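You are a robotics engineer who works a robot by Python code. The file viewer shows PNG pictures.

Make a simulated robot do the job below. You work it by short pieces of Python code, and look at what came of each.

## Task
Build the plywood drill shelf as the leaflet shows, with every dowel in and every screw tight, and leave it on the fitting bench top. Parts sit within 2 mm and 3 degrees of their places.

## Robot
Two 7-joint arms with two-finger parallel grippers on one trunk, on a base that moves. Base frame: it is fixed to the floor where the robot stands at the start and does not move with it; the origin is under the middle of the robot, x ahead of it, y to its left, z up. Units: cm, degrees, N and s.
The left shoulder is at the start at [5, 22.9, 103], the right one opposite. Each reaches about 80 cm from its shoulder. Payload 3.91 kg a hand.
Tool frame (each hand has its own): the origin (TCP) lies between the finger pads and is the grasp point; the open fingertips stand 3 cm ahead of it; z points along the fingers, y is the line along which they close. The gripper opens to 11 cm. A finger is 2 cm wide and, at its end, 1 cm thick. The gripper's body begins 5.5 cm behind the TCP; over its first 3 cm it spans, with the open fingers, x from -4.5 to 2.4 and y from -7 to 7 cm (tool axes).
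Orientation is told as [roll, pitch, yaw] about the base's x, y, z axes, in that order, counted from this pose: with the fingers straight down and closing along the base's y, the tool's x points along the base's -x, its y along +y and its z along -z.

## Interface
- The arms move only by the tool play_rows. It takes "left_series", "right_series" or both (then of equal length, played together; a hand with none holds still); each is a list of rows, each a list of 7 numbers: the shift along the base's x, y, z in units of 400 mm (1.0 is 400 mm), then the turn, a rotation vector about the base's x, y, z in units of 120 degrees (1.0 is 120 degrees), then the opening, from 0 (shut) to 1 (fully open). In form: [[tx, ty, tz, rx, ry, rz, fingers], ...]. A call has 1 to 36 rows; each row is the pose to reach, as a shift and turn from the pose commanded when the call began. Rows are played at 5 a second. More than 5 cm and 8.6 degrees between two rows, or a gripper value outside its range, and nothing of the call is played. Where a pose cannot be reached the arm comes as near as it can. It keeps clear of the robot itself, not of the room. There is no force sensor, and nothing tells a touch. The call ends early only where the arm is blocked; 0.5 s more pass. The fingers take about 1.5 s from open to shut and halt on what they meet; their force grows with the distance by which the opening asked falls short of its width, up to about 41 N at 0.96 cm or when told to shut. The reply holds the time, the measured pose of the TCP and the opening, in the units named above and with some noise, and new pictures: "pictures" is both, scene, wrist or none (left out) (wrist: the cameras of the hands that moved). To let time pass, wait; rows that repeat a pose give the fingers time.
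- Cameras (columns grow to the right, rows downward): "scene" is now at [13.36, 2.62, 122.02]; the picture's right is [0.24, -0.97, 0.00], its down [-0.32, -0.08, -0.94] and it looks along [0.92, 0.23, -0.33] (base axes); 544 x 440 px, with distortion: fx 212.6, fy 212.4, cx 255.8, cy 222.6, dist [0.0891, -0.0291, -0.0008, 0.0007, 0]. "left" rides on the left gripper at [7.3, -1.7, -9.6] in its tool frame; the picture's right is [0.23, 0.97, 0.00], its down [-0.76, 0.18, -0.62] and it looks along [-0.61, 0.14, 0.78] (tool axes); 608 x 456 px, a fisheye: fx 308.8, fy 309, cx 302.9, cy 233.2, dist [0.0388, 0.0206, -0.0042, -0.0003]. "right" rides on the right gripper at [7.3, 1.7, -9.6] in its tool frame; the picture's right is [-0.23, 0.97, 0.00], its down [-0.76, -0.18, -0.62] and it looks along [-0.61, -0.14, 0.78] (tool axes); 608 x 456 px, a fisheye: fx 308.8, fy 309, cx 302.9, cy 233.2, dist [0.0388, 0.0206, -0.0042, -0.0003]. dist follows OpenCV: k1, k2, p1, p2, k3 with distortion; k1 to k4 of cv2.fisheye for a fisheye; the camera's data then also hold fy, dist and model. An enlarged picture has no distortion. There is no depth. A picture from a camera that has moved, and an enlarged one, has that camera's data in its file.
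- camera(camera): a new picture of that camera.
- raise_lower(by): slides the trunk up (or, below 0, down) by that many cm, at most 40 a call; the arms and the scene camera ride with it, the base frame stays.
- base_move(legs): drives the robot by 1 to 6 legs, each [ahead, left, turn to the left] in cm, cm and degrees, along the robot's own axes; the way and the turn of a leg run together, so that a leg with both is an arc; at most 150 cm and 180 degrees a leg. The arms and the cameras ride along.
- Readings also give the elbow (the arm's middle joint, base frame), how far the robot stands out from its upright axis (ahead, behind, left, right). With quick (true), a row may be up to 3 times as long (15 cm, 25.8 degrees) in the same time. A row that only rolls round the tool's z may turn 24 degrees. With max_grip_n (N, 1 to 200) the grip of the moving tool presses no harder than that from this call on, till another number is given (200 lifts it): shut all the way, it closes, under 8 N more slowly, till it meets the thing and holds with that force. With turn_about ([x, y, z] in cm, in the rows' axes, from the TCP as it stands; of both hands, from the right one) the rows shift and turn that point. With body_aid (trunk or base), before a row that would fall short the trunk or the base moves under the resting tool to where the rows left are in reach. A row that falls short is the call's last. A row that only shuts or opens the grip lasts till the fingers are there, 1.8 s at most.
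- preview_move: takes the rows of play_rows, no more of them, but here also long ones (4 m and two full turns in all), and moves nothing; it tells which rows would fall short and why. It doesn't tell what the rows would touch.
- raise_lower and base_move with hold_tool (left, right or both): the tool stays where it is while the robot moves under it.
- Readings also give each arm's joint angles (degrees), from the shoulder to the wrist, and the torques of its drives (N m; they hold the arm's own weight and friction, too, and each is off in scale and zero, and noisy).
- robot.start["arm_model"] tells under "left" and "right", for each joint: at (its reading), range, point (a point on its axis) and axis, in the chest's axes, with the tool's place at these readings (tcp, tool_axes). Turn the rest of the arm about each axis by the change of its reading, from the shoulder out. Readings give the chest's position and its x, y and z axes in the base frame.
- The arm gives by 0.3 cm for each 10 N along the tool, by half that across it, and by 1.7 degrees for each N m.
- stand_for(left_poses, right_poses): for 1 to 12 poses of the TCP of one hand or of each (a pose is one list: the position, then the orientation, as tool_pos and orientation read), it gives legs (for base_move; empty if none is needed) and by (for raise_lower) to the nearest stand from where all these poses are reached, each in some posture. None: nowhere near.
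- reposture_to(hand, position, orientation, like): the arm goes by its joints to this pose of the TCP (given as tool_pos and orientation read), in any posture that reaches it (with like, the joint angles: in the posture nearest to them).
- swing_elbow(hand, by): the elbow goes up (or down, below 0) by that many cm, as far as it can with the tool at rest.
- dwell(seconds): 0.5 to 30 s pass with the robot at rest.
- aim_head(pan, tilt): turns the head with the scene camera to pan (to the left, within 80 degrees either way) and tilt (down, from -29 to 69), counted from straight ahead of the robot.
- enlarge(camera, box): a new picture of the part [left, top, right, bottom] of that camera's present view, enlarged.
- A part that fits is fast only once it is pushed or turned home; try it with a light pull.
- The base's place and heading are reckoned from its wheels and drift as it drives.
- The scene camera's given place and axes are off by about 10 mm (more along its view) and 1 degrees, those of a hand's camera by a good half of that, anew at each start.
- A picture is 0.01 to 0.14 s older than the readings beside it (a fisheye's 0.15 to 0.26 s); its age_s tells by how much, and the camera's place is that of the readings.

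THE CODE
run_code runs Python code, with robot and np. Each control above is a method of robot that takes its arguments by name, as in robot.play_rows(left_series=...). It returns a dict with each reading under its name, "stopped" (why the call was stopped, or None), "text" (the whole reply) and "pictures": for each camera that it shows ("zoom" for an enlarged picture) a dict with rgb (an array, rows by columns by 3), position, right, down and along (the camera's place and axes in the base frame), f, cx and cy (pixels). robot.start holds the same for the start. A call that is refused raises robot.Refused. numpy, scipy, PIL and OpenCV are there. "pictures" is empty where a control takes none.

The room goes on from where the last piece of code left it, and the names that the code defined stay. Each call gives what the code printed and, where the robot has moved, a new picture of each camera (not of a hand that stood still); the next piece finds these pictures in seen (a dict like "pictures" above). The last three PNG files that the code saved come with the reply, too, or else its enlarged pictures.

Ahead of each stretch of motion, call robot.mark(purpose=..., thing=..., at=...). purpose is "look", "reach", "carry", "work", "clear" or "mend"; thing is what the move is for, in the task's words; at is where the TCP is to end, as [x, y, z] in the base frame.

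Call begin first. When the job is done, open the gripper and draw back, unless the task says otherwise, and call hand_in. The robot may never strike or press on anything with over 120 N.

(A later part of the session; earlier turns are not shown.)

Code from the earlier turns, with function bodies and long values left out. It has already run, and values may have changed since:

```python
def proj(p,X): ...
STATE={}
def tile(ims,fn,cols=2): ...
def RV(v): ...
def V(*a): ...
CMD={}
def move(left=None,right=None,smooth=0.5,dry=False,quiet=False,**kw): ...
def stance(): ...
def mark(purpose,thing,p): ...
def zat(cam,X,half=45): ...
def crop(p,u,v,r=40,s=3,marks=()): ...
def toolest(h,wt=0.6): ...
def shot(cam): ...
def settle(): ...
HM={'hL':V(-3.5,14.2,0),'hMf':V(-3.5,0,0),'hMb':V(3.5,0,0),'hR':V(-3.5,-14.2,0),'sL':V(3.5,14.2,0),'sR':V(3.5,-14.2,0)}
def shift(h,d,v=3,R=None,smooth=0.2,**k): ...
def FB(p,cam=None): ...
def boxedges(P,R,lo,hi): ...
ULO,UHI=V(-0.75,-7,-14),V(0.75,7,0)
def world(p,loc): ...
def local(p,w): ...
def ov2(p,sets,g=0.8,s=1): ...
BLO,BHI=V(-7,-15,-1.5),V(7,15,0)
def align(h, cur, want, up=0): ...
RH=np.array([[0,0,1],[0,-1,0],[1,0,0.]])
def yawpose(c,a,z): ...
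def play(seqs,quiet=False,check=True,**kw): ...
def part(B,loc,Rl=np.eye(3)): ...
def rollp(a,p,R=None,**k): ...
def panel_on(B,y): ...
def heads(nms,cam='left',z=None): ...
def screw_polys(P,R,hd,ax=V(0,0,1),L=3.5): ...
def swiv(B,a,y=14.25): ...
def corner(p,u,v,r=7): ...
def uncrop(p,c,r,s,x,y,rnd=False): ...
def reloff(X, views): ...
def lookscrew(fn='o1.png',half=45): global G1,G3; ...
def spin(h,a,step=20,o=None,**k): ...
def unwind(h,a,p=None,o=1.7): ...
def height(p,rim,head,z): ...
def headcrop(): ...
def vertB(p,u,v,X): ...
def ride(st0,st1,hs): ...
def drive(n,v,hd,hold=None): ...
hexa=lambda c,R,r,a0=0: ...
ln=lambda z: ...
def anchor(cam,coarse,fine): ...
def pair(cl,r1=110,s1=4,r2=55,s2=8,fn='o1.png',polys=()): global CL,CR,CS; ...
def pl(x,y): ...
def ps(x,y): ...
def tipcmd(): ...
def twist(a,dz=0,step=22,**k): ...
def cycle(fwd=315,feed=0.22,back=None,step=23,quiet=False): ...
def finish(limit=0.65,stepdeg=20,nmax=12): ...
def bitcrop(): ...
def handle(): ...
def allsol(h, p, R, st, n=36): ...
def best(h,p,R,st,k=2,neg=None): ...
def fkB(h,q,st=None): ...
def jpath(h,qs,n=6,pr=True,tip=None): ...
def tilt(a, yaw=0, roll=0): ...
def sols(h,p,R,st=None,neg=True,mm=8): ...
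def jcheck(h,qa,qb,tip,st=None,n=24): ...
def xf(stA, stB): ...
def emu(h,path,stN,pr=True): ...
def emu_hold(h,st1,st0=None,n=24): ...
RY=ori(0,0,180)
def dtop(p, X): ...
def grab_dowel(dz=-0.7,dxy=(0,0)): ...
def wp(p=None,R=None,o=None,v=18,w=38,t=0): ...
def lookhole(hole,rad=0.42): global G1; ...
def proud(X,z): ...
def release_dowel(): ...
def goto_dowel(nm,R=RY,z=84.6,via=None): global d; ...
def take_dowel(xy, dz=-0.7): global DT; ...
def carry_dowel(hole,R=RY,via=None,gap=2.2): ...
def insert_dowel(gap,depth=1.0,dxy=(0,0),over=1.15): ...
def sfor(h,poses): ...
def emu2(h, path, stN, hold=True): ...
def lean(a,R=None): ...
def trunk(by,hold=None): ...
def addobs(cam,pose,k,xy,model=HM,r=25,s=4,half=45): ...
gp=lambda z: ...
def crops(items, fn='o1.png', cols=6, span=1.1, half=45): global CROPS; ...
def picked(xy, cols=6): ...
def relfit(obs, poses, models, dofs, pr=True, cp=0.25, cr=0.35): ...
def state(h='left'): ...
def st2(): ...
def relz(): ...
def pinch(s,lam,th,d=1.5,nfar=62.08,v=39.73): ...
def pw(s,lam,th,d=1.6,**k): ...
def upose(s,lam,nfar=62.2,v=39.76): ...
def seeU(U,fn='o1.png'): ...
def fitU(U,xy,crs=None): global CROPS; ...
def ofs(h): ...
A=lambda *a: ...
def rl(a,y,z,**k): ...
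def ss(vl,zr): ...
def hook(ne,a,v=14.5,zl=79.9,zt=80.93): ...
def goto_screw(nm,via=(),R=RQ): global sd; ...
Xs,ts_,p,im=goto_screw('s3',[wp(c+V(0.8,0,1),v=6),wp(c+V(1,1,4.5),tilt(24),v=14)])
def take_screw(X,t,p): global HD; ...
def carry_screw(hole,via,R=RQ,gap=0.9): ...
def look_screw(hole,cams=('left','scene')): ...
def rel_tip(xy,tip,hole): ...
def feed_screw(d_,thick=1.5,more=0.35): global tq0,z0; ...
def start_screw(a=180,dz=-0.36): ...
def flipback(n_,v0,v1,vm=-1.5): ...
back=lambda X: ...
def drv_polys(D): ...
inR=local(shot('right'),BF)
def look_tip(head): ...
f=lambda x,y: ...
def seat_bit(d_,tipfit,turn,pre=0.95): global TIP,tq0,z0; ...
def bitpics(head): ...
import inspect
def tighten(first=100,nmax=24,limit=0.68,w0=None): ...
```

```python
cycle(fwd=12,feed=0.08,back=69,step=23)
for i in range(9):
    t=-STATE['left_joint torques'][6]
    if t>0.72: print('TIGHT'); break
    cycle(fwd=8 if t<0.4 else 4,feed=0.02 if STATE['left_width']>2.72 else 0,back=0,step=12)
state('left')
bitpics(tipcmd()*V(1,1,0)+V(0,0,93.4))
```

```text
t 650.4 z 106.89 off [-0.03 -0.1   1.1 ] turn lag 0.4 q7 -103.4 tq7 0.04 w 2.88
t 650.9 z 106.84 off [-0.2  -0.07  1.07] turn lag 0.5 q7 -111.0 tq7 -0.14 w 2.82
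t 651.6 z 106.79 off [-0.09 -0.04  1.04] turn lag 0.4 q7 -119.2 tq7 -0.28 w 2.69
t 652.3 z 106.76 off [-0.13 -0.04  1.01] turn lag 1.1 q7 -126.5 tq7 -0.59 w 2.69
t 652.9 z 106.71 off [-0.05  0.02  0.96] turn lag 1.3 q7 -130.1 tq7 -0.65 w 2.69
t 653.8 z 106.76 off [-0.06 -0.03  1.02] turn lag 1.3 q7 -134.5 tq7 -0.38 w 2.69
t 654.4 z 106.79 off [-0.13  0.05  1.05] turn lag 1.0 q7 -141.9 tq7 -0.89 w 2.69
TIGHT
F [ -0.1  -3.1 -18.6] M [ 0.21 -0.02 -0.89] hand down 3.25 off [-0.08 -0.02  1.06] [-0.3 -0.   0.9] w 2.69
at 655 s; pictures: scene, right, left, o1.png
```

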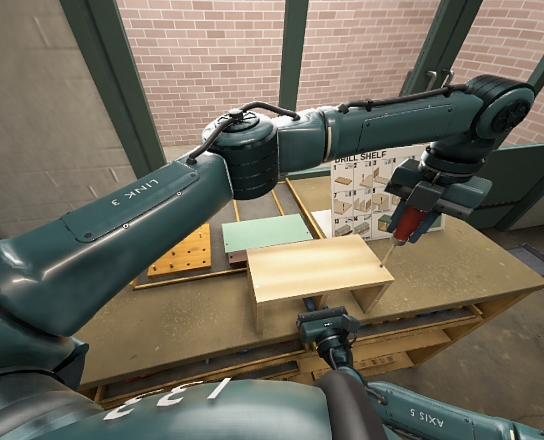

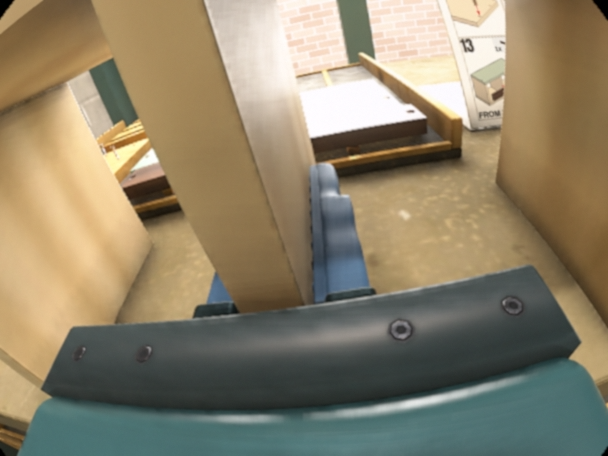

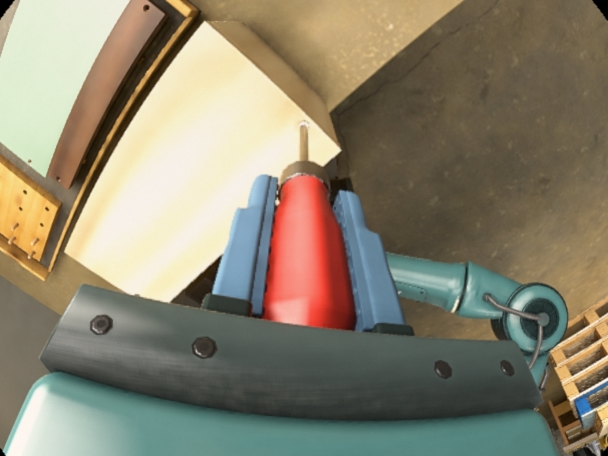

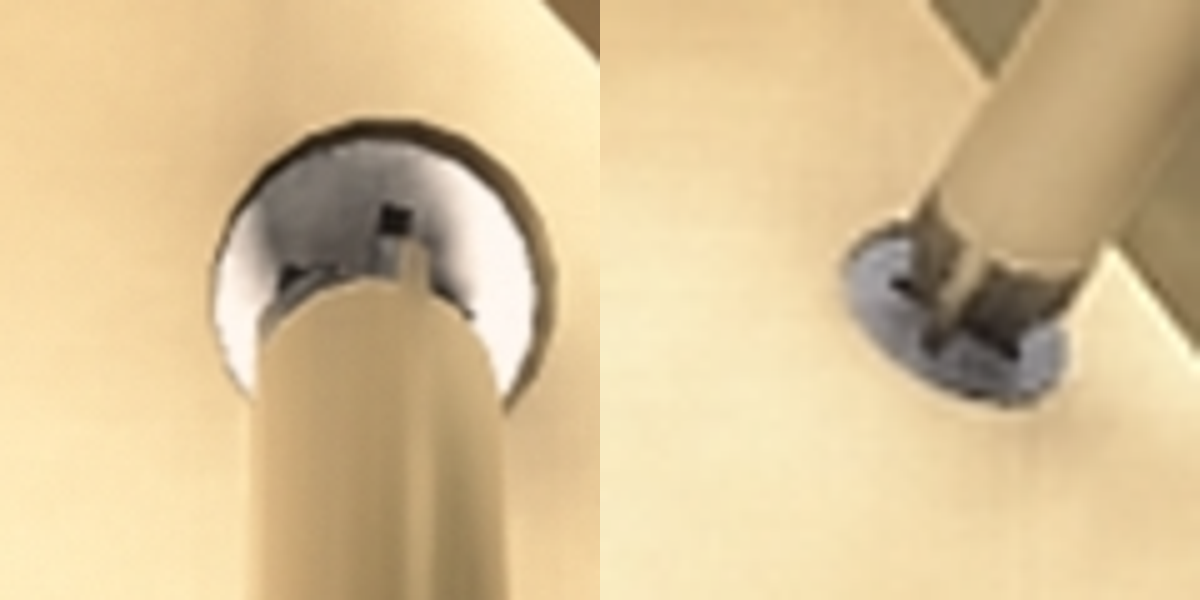

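```python
c=CMD['left'][0]
path=[wp(c+V(0,0,3),v=6),wp(c+V(4,4,6.5),v=20),wp(V(24,16,113),RY,v=24),wp(V(32,36,102),tilt(35),v=24),wp(V(20,48,91),tilt(78),v=24),wp(V(7,50,87),RH,v=20),wp(V(3.8,50,83),v=12),wp(V(3.8,50,80.2),v=6)]
move(left=path,dry=True)
```

```text
34 rows: every row is in reach
at 655 s; pictures: scene
```

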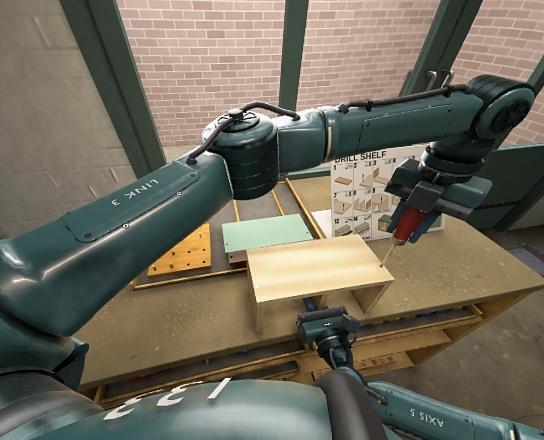

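```python
mark('carry','red screwdriver',V(3.8,50,79.5))
move(left=path); settle()
tq0=np.array(STATE['left_joint torques']); z0=toolest('left')[0][2]
print(toolest('left')[0])
```

```text
left cmd [ 3.8 50.  80.2] [180.  90.   0.] | off [-0.09 -0.21  0.3 ] [-0.08  0.02  0.19] [ 0.16  0.28 -0.15] [ 0.13  0.27 -0.23] | w 2.67 
   q [-20.7, 58.2, -71.5, 110.0, -78.0, -110.0, -46.6] tq [-1.63, 6.19, 0.73, 3.32, -0.68, -0.92, 0.06] elbow [ -5.  69. 101.]
[ 3.72 49.89 80.46]
at 663 s; pictures: scene, right, left
```

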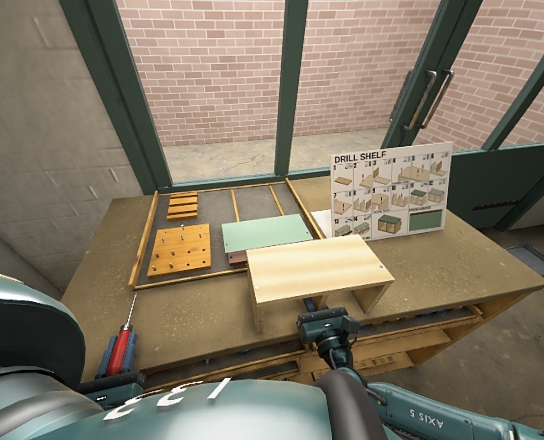

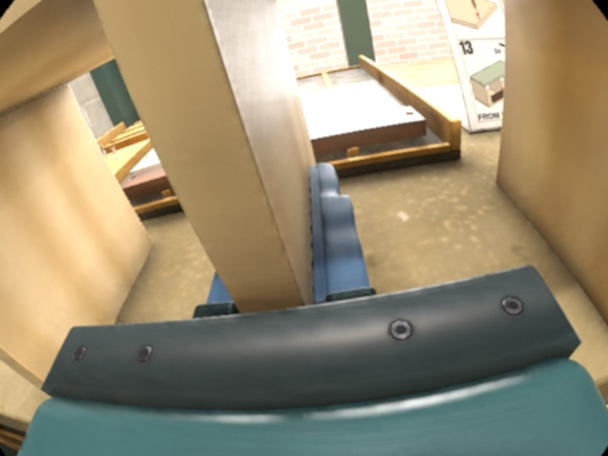

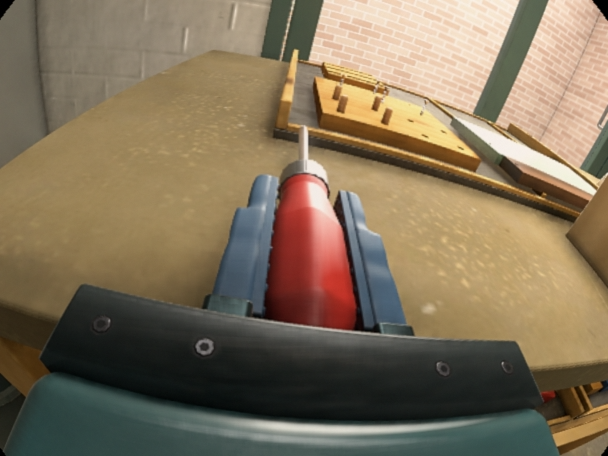

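```python
shift('left',[0,0,-1.1],v=2.5,quiet=True); settle()
F=state('left'); print(toolest('left')[0])
```

```text
F [ -2.4  -3.7 -10.8] M [-0.02 -0.4   0.33] hand down 0.82 off [-0.04 -0.07  0.55] [-0.1  0.4 -0.2] w 2.67
[ 3.76 49.93 79.65]
at 665 s; pictures: scene, right, left
```

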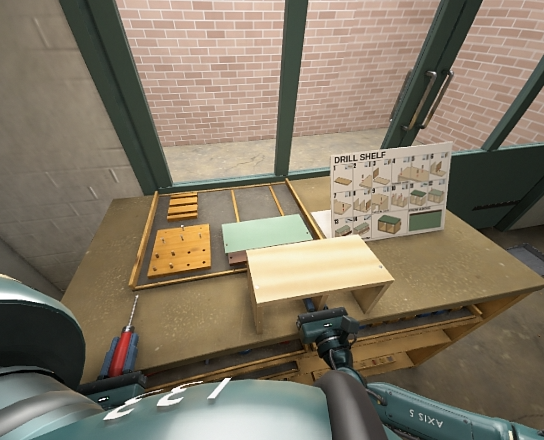

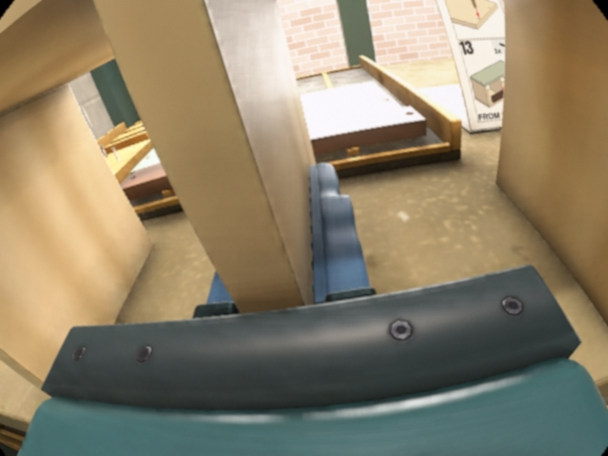

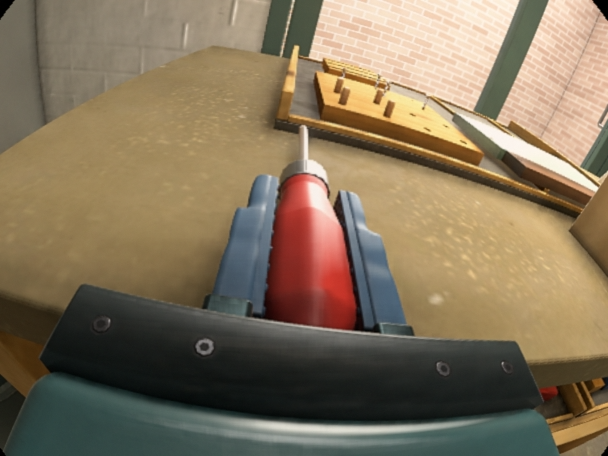

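```python
c=CMD['left']; mark('clear','red screwdriver',V(3.8,50,86.5))
u=V(0,0,0.25)
play({'left':[[c[0]+u,c[1],o] for o in (2.3,2.9,3.4,4.2,5.5)]},quiet=True,check=False)
move(left=[wp(c[0]+V(0,0,3.5),v=8),wp(c[0]+V(0.5,0,7.6),v=14)],smooth=0.3)
for v1 in (7,8.5,10):
    print(v1); move(right=flipback(6.43,4.94,v1),dry=True)
```

```text
left cmd [ 4.3 50.  86.7] [180.  90.   0.] | off [-0.11 -0.14  0.33] [ 0.03 -0.24  0.27] [-0.14  0.13 -0.11] [-0.2   0.22 -0.23] | w 5.51 
   q [-43.1, 61.7, -47.0, 124.9, -84.8, -102.9, -54.0] tq [-2.63, 4.52, 0.66, 3.51, -0.8, -0.75, 0.02] elbow [ -8.  73. 106.]
7
34 rows: every row is in reach
8.5
34 rows: every row is in reach
10
34 rows: every row is in reach
at 669 s; pictures: scene, left
```

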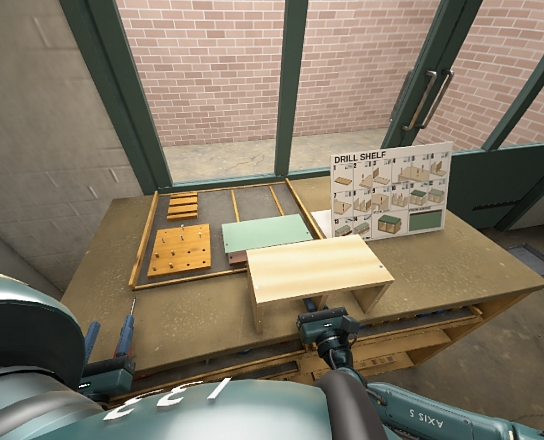

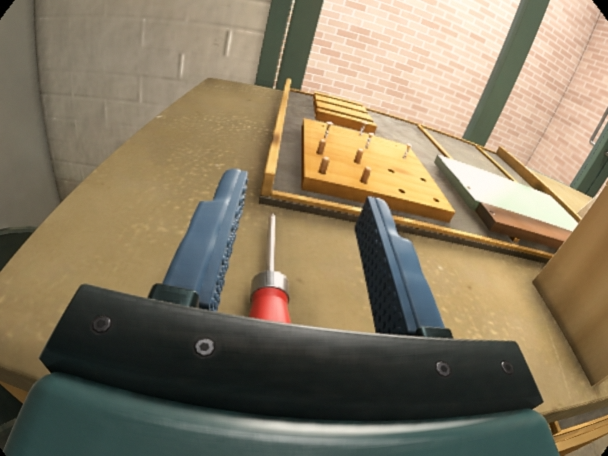

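```python
mark('carry','shelf',V(6.43,10,87.9))
move(right=flipback(6.43,4.94,10)); settle()
print(toolest('right'), inR)
```

```text
right cmd [ 6.43 10.   88.9 ] [-89.9 -90.   90. ] | off [-0.05 -0.01  0.04] [-0.09 -0.04 -0.05] [-0.05  0.08  0.15] [-0.08  0.18  0.38] | w 1.49 
   q [2.9, 16.8, -53.9, 106.8, -66.6, -23.3, 77.9] tq [10.94, -2.72, 3.71, 12.24, -1.06, 0.55, 0.08] elbow [-40.  -2.  88.]
(array([ 6.39,  9.99, 88.92]), array([[-0.  , -0.01,  1.  ],
       [-0.  ,  1.  ,  0.01],
       [-1.  , -0.  , -0.  ]])) [array([8.33, 0.02, 1.74]), array([[ 0., -0., -1.],
       [-0., -1.,  0.],
       [-1.,  0., -0.]])]
at 677 s; pictures: scene, right, left
```

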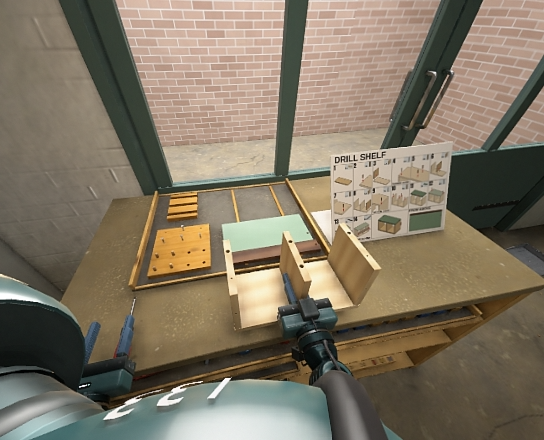

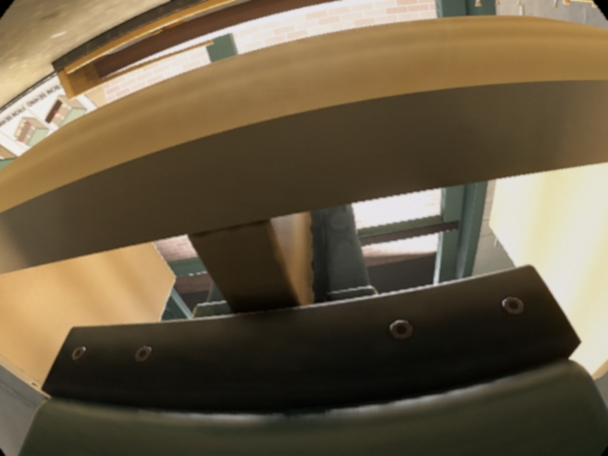

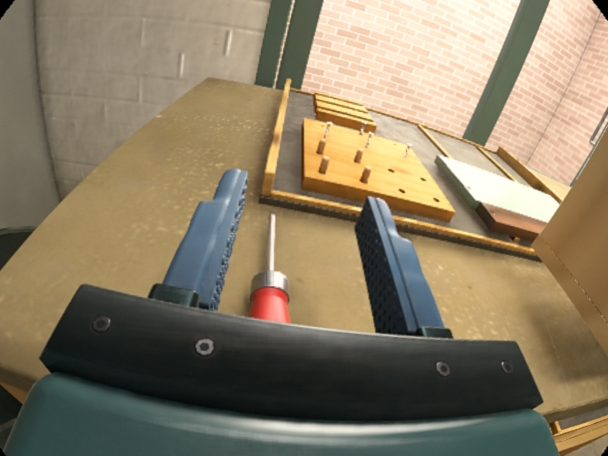

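```python
tq0=np.array(STATE['right_joint torques']); z0=toolest('right')[0][2]
shift('right',[0,0,-1.25],v=2.5,quiet=True); settle()
F=state('right'); print(toolest('right'))
```

```text
F [-1.2  1.   0.7] M [ 0.01  0.29 -0.39] hand down 1.19 off [-0.07 -0.01  0.08] [-0.1  0.2  0.3] w 1.49
(array([ 6.39,  9.99, 87.7 ]), array([[-0.  , -0.01,  1.  ],
       [-0.  ,  1.  ,  0.01],
       [-1.  , -0.  , -0.  ]]))
at 679 s; pictures: scene, right
```

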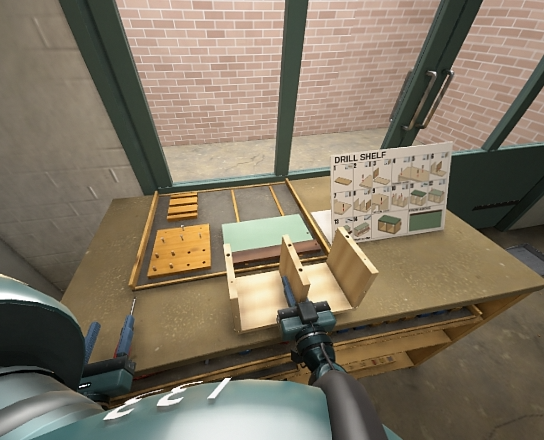

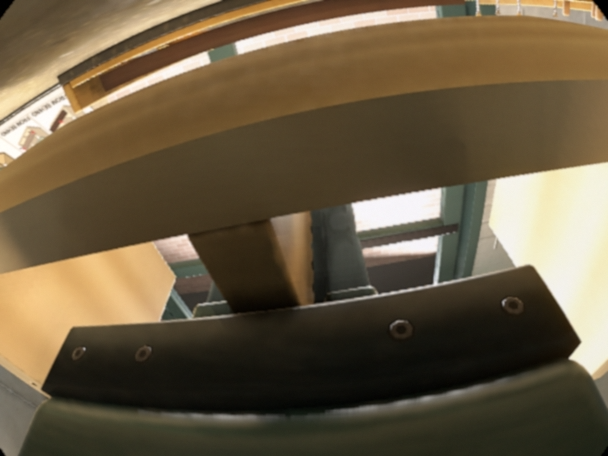

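```python
shift('right',[0,0,-0.5],v=2.0,quiet=True); settle()
F=state('right'); print(toolest('right'))
p=zat('scene',V(1.2,10,78.5),120)
tile([crop(p,*proj(FB(p),V(1.2,22,78.2))[0],120,2.5),crop(p,*proj(FB(p),V(1.2,-3,78.2))[0],120,2.5)],'o1.png')
```

```text
F [-1.1  2.   0.5] M [ 0.01  0.29 -0.66] hand down 1.73 off [-0.19  0.08  0.04] [0.  0.1 0.3] w 1.49
(array([ 6.32, 10.05, 87.17]), array([[-0.  , -0.01,  1.  ],
       [-0.  ,  1.  ,  0.01],
       [-1.  , -0.  , -0.  ]]))
Traceback (most recent call last):
  File "code225", line 4, in <module>
    tile([crop(p,*proj(FB(p),V(1.2,22,78.2))[0],120,2.5),crop(p,*proj(FB(p),V(1.2,-3,78.2))[0],120,2.5)],'o1.png')
          ~~~~^^^^^^^^^^^^^^^^^^^^^^^^^^^^^^^^^^^^^^^^^^
  File "code25", line 6, in crop
    im=Image.fromarray(p['rgb']).crop((u0-r,v0-r,u0+r,v0+r)).resize((2*r*s,2*r*s),Image.BICUBIC); d=ImageDraw.Draw(im)
TypeError: 'float' object cannot be interpreted as an integer
at 680 s; pictures: scene, right, 3075_zoom.png
```

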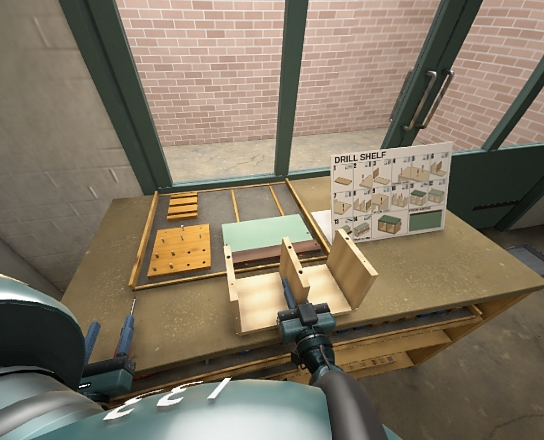

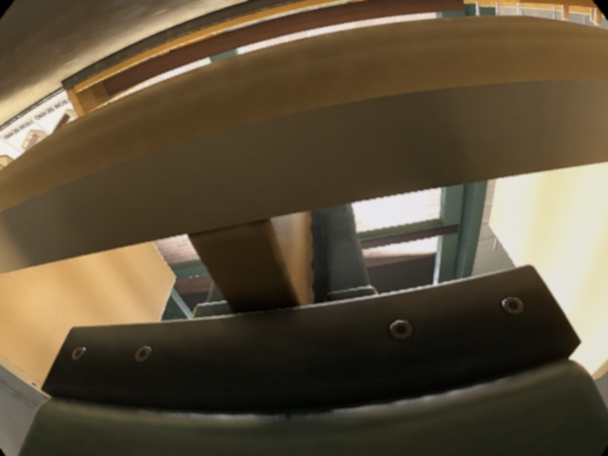

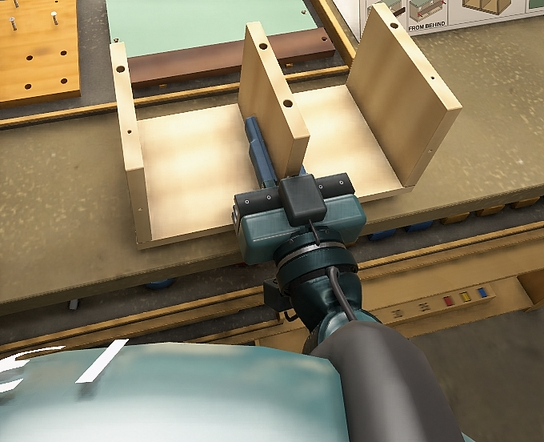

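```python
pR=shot('right'); Bh=world(pR,inR); print(Bh, pR['tool'], stance())
def shelf_polys(B,top=False):
    out=boxedges(B[0],B[1],BLO,BHI)
    for y in (14.25,0,-14.25):
        U=panel_on(B,y); out+=boxedges(U[0],U[1],ULO,UHI)
    return out
a=ov2(pR,[(shelf_polys(Bh),'red')],s=2); a.save('o1.png')
p=zat('scene',V(4,10,84),110); b=ov2(p,[(shelf_polys(Bh),'red')],s=2); b.save('o2.png')
p=zat('left',V(8,25,82),110); c_=ov2(p,[(shelf_polys(Bh),'red')],s=2); c_.save('o3.png')
```

```text
[array([ 8.04, 10.08, 78.84]), array([[-1.  ,  0.01,  0.  ],
       [-0.01, -1.  ,  0.  ],
       [ 0.  ,  0.  ,  1.  ]])] (array([ 6.32, 10.05, 87.17]), array([[-0.  , -0.01,  1.  ],
       [-0.  ,  1.  ,  0.01],
       [-1.  , -0.  , -0.  ]])) [-30.44  28.06 118.61 -32.59]
at 680 s; pictures: o1.png, o2.png, o3.png
```

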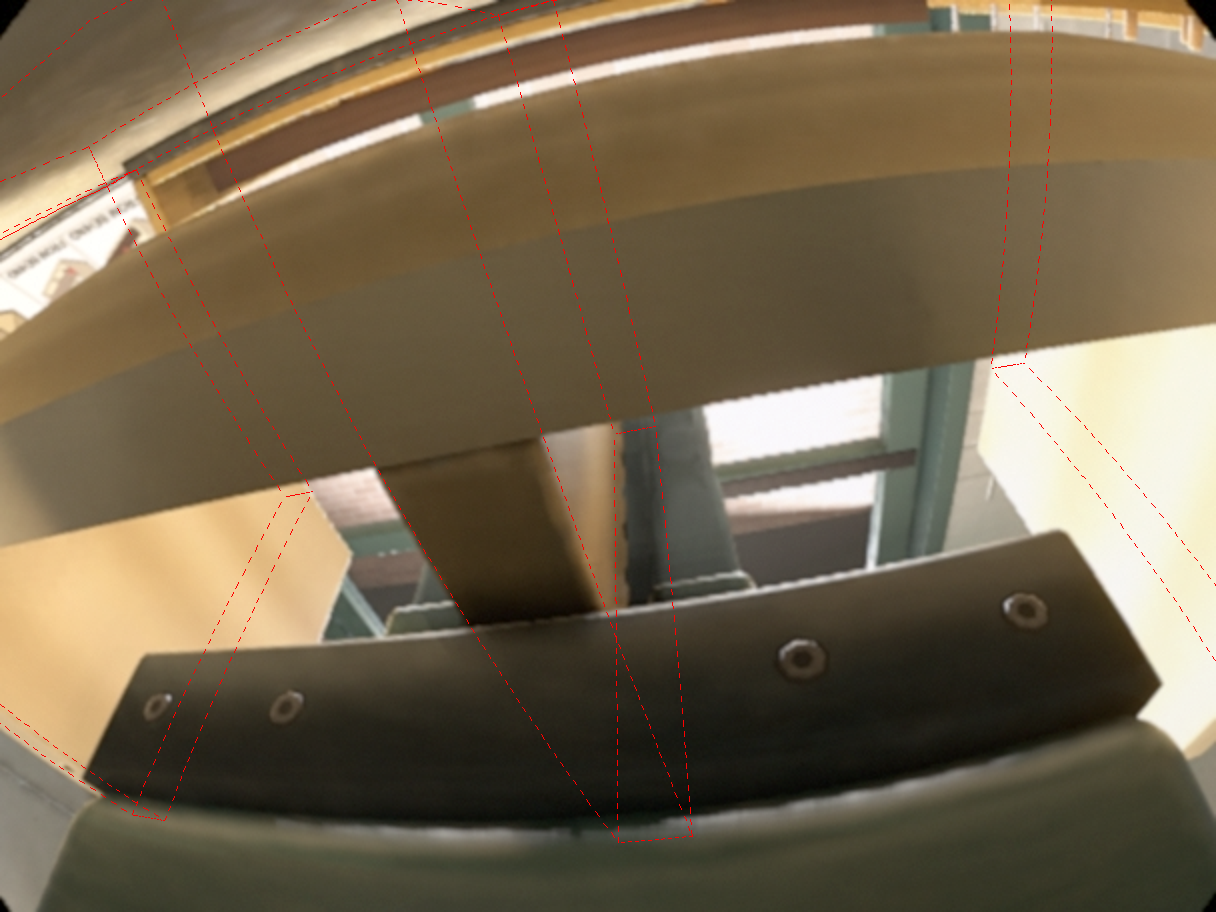

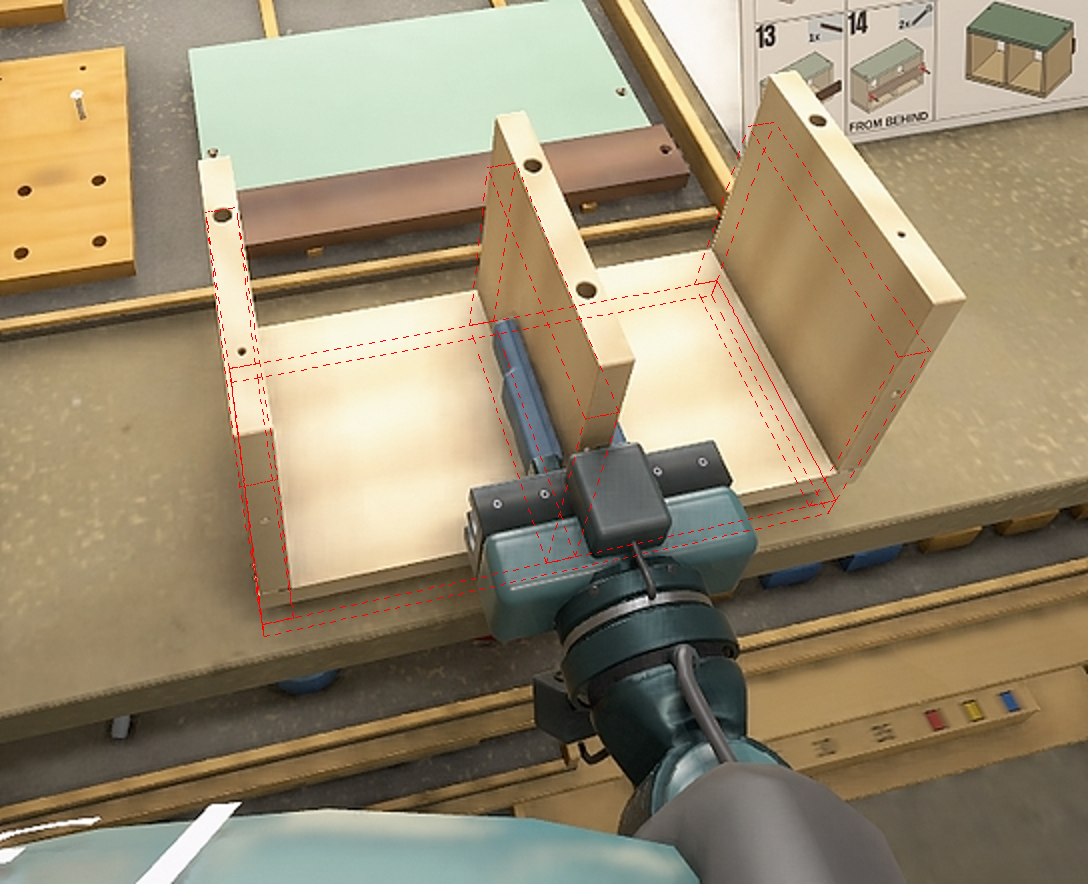

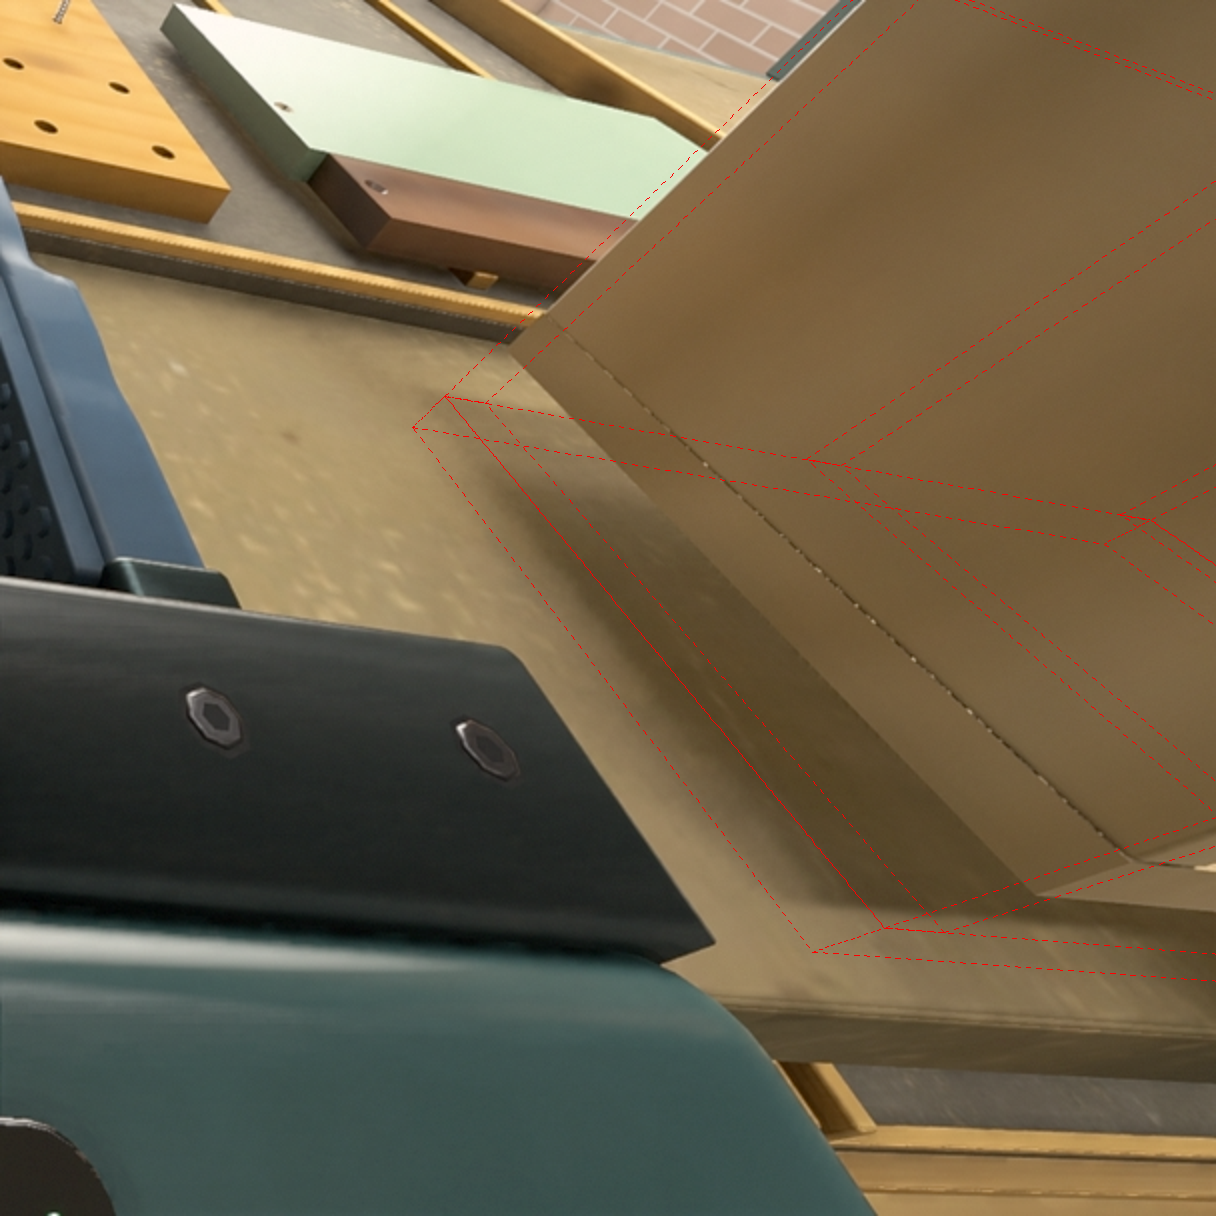

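```python
HM.update({'s2h':V(-3.5,-14.25,14),'s2p':V(3.5,-14.25,14),'tB2':V(7,-15,14),'tF2':V(-7,-15,14),'tB1':V(7,15,14),'tF1':V(-7,15,14),'bF2':V(-7,-15,-1.5),'bB2':V(7,-15,-1.5),'rp1':V(7,14.25,7),'rp2':V(7,-14.25,7)})
Bg=[Bh[0]+V(0,0,4.2),Bh[1]]
crops([('scene','B',Bg,HM,k) for k in ('s1h','s1p','dh','dp','s2h','s2p','rp1','rp2','tB1','tF2')]+[('left','B',Bg,HM,k) for k in ('bF2','bB2')],span=1.5)
import re
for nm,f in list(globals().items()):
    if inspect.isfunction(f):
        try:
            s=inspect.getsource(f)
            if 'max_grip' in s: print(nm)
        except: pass
print(STATE['text'])
```

```text
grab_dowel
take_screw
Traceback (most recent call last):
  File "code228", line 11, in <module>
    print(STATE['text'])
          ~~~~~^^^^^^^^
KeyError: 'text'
at 680 s; pictures: o1.png
```

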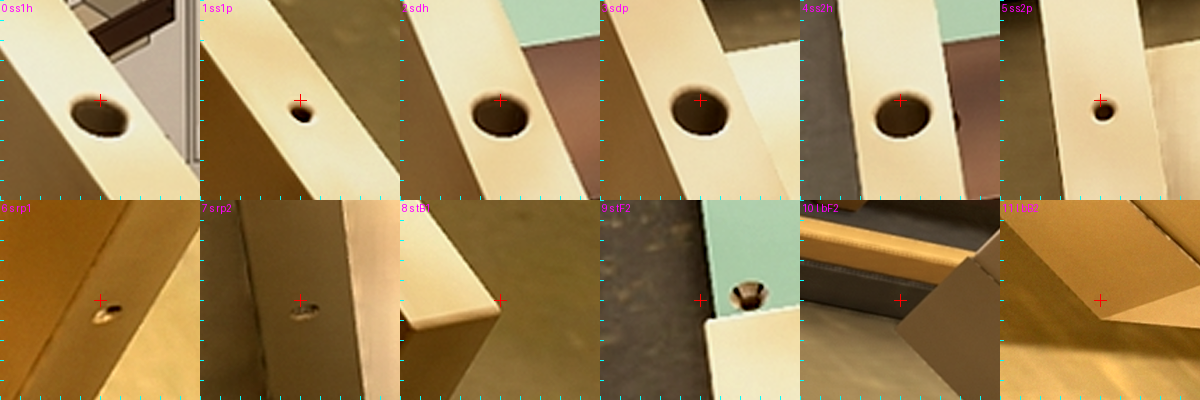

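```python
obs=picked({0:(99,117),1:(301,112),2:(500,116),3:(700,111),4:(903,117),5:(1103,110),6:(107,314),7:(304,311),8:(501,310),9:(704,320),10:(897,326),11:(1102,320)})
P=relfit(obs,{'B':Bg},{'B':HM},{'B':'xyzabr'}); Bn=P['B']
inR=local(pR,Bn); print(inR)
print({k:v for k,v in STATE.items() if 'left' not in k})
```

```text
B [ 7.84 10.03 82.81] [   0.24   -0.82 -179.79]
{'left': array([-0.02,  0.02,  0.01,  0.  , -0.1 , -0.06]), 'scene': array([ 0.02, -0.02, -0.01, -0.03,  0.07,  0.03])}
[('ss1h', (0.1, -0.1)), ('ss1p', (-0.1, -0.1)), ('sdh', (0.1, 0.0)), ('sdp', (-0.1, 0.0)), ('ss2h', (0.2, -0.1)), ('ss2p', (-0.2, 0.1)), ('srp1', (-0.1, 0.1)), ('srp2', (-0.1, 0.3)), ('stB1', (-0.0, -0.1)), ('stF2', (0.2, -0.1)), ('lbF2', (-0.0, 0.0)), ('lbB2', (0.0, -0.0))]
[array([ 4.36, -0.03,  1.53]), array([[-0.01, -0.  , -1.  ],
       [ 0.  , -1.  ,  0.  ],
       [-1.  , -0.  ,  0.01]])]
{'stopped': None, 'time': 680.2, 'right_tool_pos': [65.28, 25.23, 87.25], 'right_orientation': [-31.1, -89.9, 45.7], 'right_width': 1.49, 'right_joint angles': [0.6, 15.4, -51.9, 103.8, -74.8, -20.4, 84.2], 'right_joint torques': [10.45, -2.46, 3.36, 12.1, -1.02, 0.28, 0.1], 'right_elbow': [21.99, 3.65, 88.29], 'robot x, y, heading': [25.36, 33.56, -18.3], 'stands out': [44.3, 29.5, 56.6, 36.1], 'chest position': [25.36, 33.74, 118.61], 'chest axes': [[0.9491, -0.3151, -0.0007], [0.3151, 0.9491, -0.0001], [0.0007, -0.0001, 1.0]], 'head pan, tilt': [22.1, 42.0], 'arm_model': {'left': {'at': [-24.41, 126.01, 34.09, 95.16, 122.66, -91.28, 23.61], 'range': [[-66.0, 170.0], [-23.0, 147.0], [-147.0, 147.0], [2.0, 144.0], [-164.0, 164.0], [-115.0, 115.0], [-172.0, 172.0]], 'point': [[5.0, 16.46, 0.0], [5.0, 22.9, 0.0], [7.26, 30.42, 4.98], [14.41, 47.32, 16.74], [23.86, 45.02, 18.03], [42.54, 36.84,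 18.49], [42.54, 36.84, 12.99]], 'axis': [[0.0, -1.0, 0.0], [0.9106, 0.0, -0.4132], [-0.243, -0.8089, -0.5354], [0.2336, 0.4869, -0.8416], [-0.9158, 0.401, -0.0223], [-0.4011, -0.9161, -0.0001], [0.0, -0.0001, 1.0]], 'slides': [False, False, False, False, False, False, False], 'tcp': [42.54, 36.84, -0.51], 'tool_axes': [[-1.0, 0.0007, 0.0], [0.0007, 1.0, 0.0001], [0.0, 0.0001, -1.0]]}, 'right': {'at': [111.21, 13.12, -71.23, 95.06, -65.83, 110.16, -90.17], 'range': [[-66.0, 170.0], [-23.0, 147.0], [-147.0, 147.0], [2.0, 144.0], [-164.0, 164.0], [-115.0, 115.0], [-172.0, 172.0]], 'point': [[5.0, -16.46, 0.0], [5.0, -22.9, 0.0], [13.44, -25.01, 3.28], [33.31, -28.09, 11.68], [35.17, -19.37, 15.76], [35.24, -0.23, 22.8], [35.24, -0.22, 17.3]], 'axis': [[0.0, -1.0, 0.0], [0.3618, 0.0, -0.9323], [0.9079, -0.227, 0.3523], [-0.4106, -0.3134, 0.8562], [0.0035, 0.9385, 0.3452], [-1.0, 0.0038, -0.0001], [0.0001, 0.0006, -1.0]], 'slides': [False, False, False, False, False, False, False], 'tcp': [35.24, -0.22, 3.8], 'tool_axes': [[-1.0, 0.0007, -0.0001], [0.0007, 1.0, 0.0006], [0.0001, 0.0006, -1.0]]}}, "right joints allow a turn about the tool's z of": [20.0, -310.0], 'stopped in leg 1': "the robot was blocked (the scanner: something stands in the base's way); the commanded pose is now the measured one", 'right hand out of reach, approached as far as the arm can': 'row 1'}
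at 680 s; pictures: none, as the robot has not moved
```

```python
q=FB(pR); C=q['position']; print(C,q['along'],q['right'],q['down'])
Rc=np.array([q['right'],q['down'],q['along']]).T
p=zat('scene',C,30)
edge=[np.linspace(V(-0.25,-10,77.9),V(-0.25,30,77.9),20)]
ov2(p,[(boxedges(C,Rc,V(-2,-2,-2.5),V(2,2,0)),'red'),(edge,'cyan')],s=2,g=0.6).save('o1.png')
pl=shot('left'); q2=FB(pl); Rc2=np.array([q2['right'],q2['down'],q2['along']]).T
p=zat('scene',q2['position'],45); ov2(p,[(boxedges(q2['position'],Rc2,V(-2,-2,-2.5),V(2,2,0)),'red')],s=2,g=0.6).save('o2.png')
```

```text
[-2.92 11.88 80.28] [ 0.78 -0.13  0.61] [-0.    0.98  0.22] [-0.62 -0.18  0.76]
at 680 s; pictures: o1.png, o2.png
```

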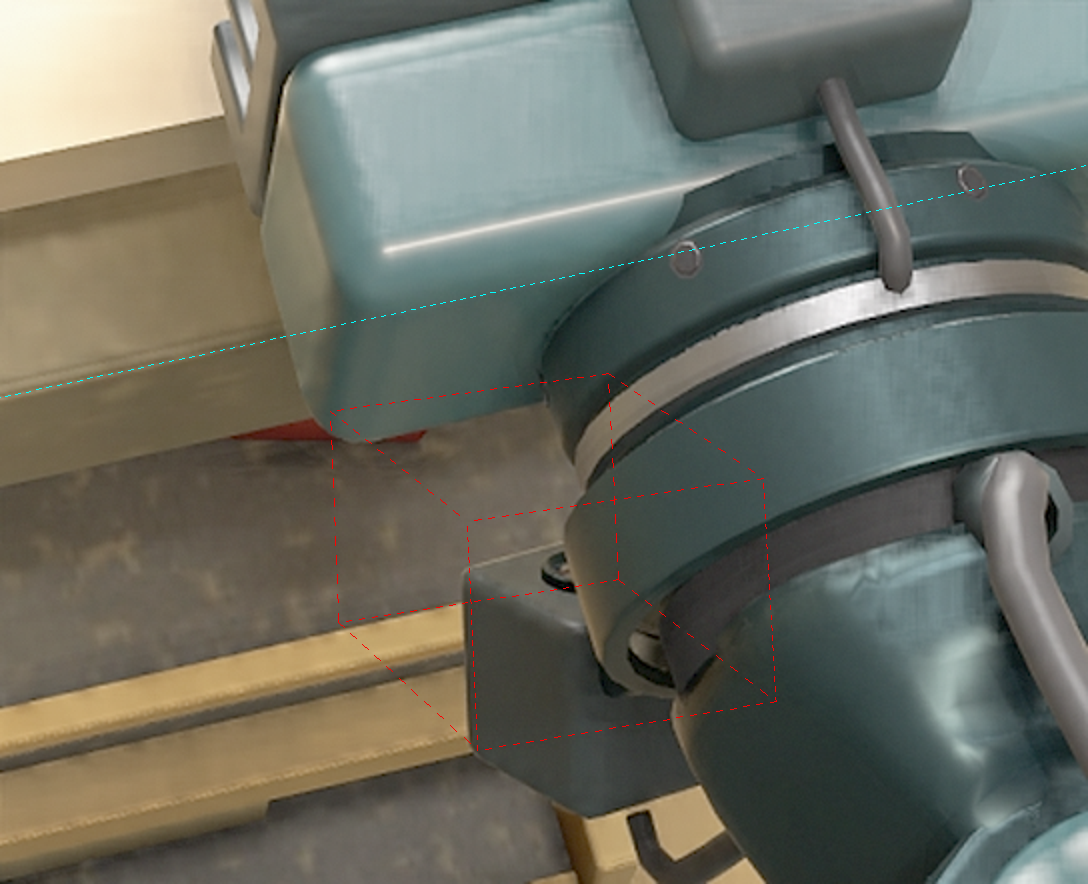

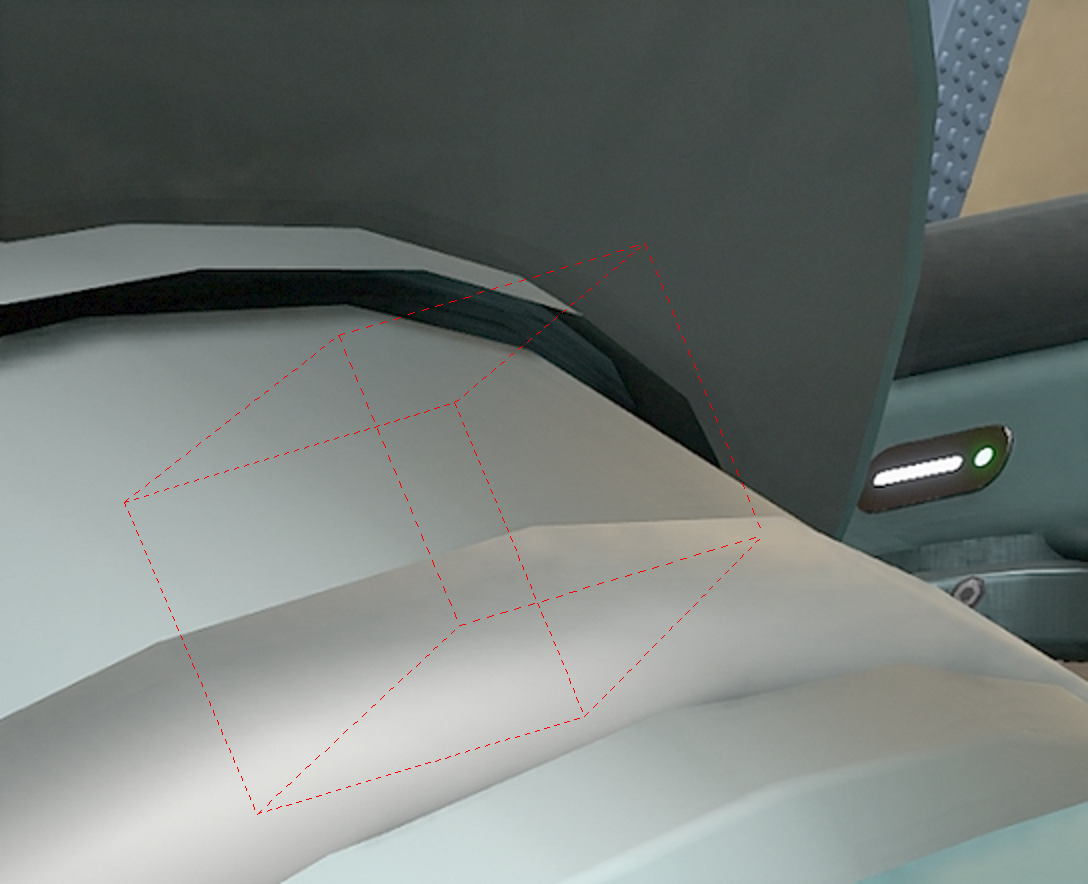

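```python
zc=Bn[1][:,2]; corr=np.degrees(np.cross(zc,V(0,0,1))); print(corr)
mark('carry','shelf',V(6.5,10,83.8))
tq0=np.array(STATE['right_joint torques']); z0=toolest('right')[0][2]
c=CMD['right']
move(right=[wp(c[0]+V(0.2,0,-2.7),RV(corr*0.7)@c[1],v=5),wp(c[0]+V(0.2,0,-3.55),v=2)],smooth=0.2,max_grip_n=200); settle()
F=state('right'); print(toolest('right'))
```

```text
[ 0.25 -0.82  0.  ]
right cmd [ 6.63 10.   83.6 ] [ 164.2  -89.4 -164.1] | off [-0.09  0.09  0.35] [ 0.04 -0.02  0.36] [-0.09 -0.11  0.  ] [-0.12 -0.03  0.08] | w 1.49 
   q [1.6, 14.6, -53.4, 95.9, -94.4, -21.3, 105.1] tq [9.06, -1.07, 3.16, 9.43, -0.86, -1.09, 0.31] elbow [-40.  -0.  88.]
F [-3.3 -0.2 -9.7] M [ 0.24 -1.44 -1.23] hand down 3.21 off [-0.05  0.01  0.36] [-0.1 -0.1  0. ] w 1.49
(array([ 6.58, 10.01, 83.96]), array([[ 0.01, -0.  ,  1.  ],
       [ 0.  ,  1.  ,  0.  ],
       [-1.  ,  0.  ,  0.01]]))
at 682 s; pictures: scene, right, left
```

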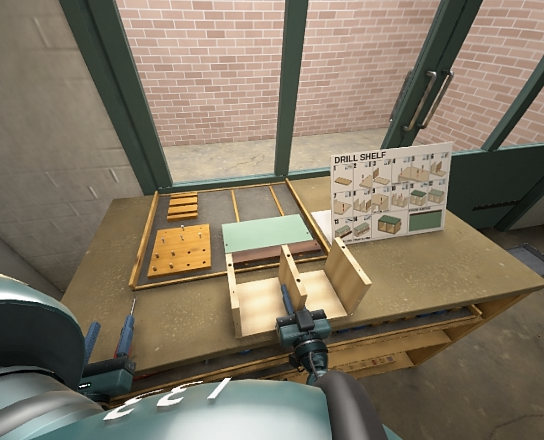

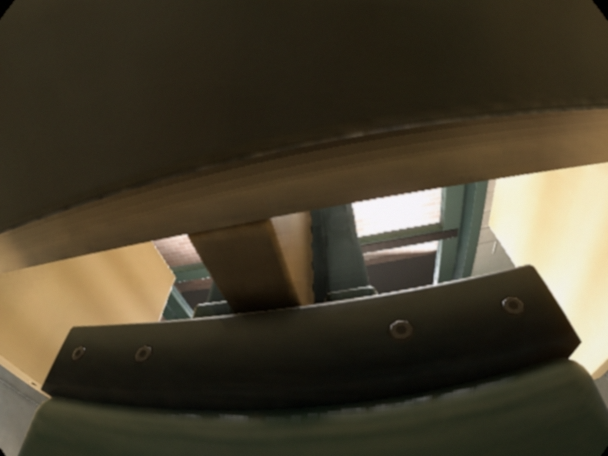

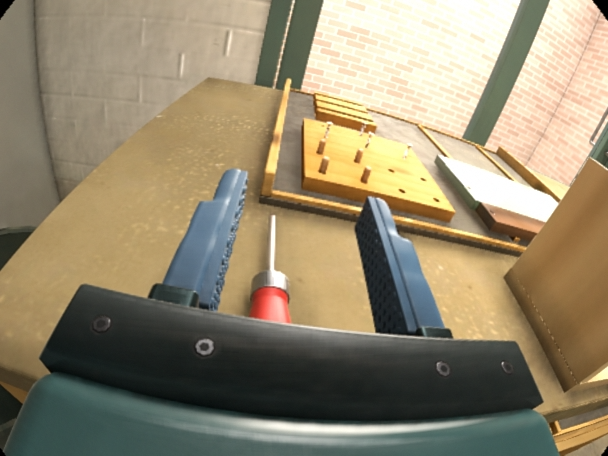

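```python
Bg=world(shot('right'),inR); print(Bg[0]); Bg[0][2]=79.4
crops([('scene','B',Bg,HM,k) for k in ('s1h','s1p','dh','dp','s2h','s2p','rp1','rp2','tB1','tF2')]+[('left','B',Bg,HM,k) for k in ('bF2','bB2')],span=1.2)
im=goto_dowel('d2',via=[wp(V(13,46.5,92),tilt(50),o=2.4,v=24)]); im.save('o2.png')
```

```text
[ 8.16  9.99 79.62]
PREVIEW 0 18 left hand would fall short: row 5, 6, 7, 8, 9, 10, 11, 12, 13, 14, 15, 16, 17, 18 (row 5: joint 4 at its end (1 is at the shoulder); short by 0.7 cm and 3.0 degrees; another posture of the arm reaches the last pose; with body_aid the robot looks for a place from which the rows are in reach)
Traceback (most recent call last):
  File "code232", line 3, in <module>
    im=goto_dowel('d2',via=[wp(V(13,46.5,92),tilt(50),o=2.4,v=24)]); im.save('o2.png')
  File "code132", line 8, in goto_dowel
    move(left=[wp(c+V(0,0,2.6),v=12)]+(via or [])+[wp(V(d[0]-0.5,d[1]-1.5,88.3),R,o=2.4,v=24),wp(V(d[0],d[1],z),v=8)]); settle()
    ~~~~^^^^^^^^^^^^^^^^^^^^^^^^^^^^^^^^^^^^^^^^^^^^^^^^^^^^^^^^^^^^^^^^^^^^^^^^^^^^^^^^^^^^^^^^^^^^^^^^^^^^^^^^^^^^^^
  File "code22", line 70, in move
    return prev(s) if dry else play(s,quiet=quiet,**kw)
                               ~~~~^^^^^^^^^^^^^^^^^^^^
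  File "code62", line 12, in play
    if 'fall short' in t: print('PREVIEW',i,j,t); raise RuntimeError('preview')
                                                  ^^^^^^^^^^^^^^^^^^^^^^^^^^^^^
RuntimeError: preview
at 682 s; pictures: scene, o1.png
```

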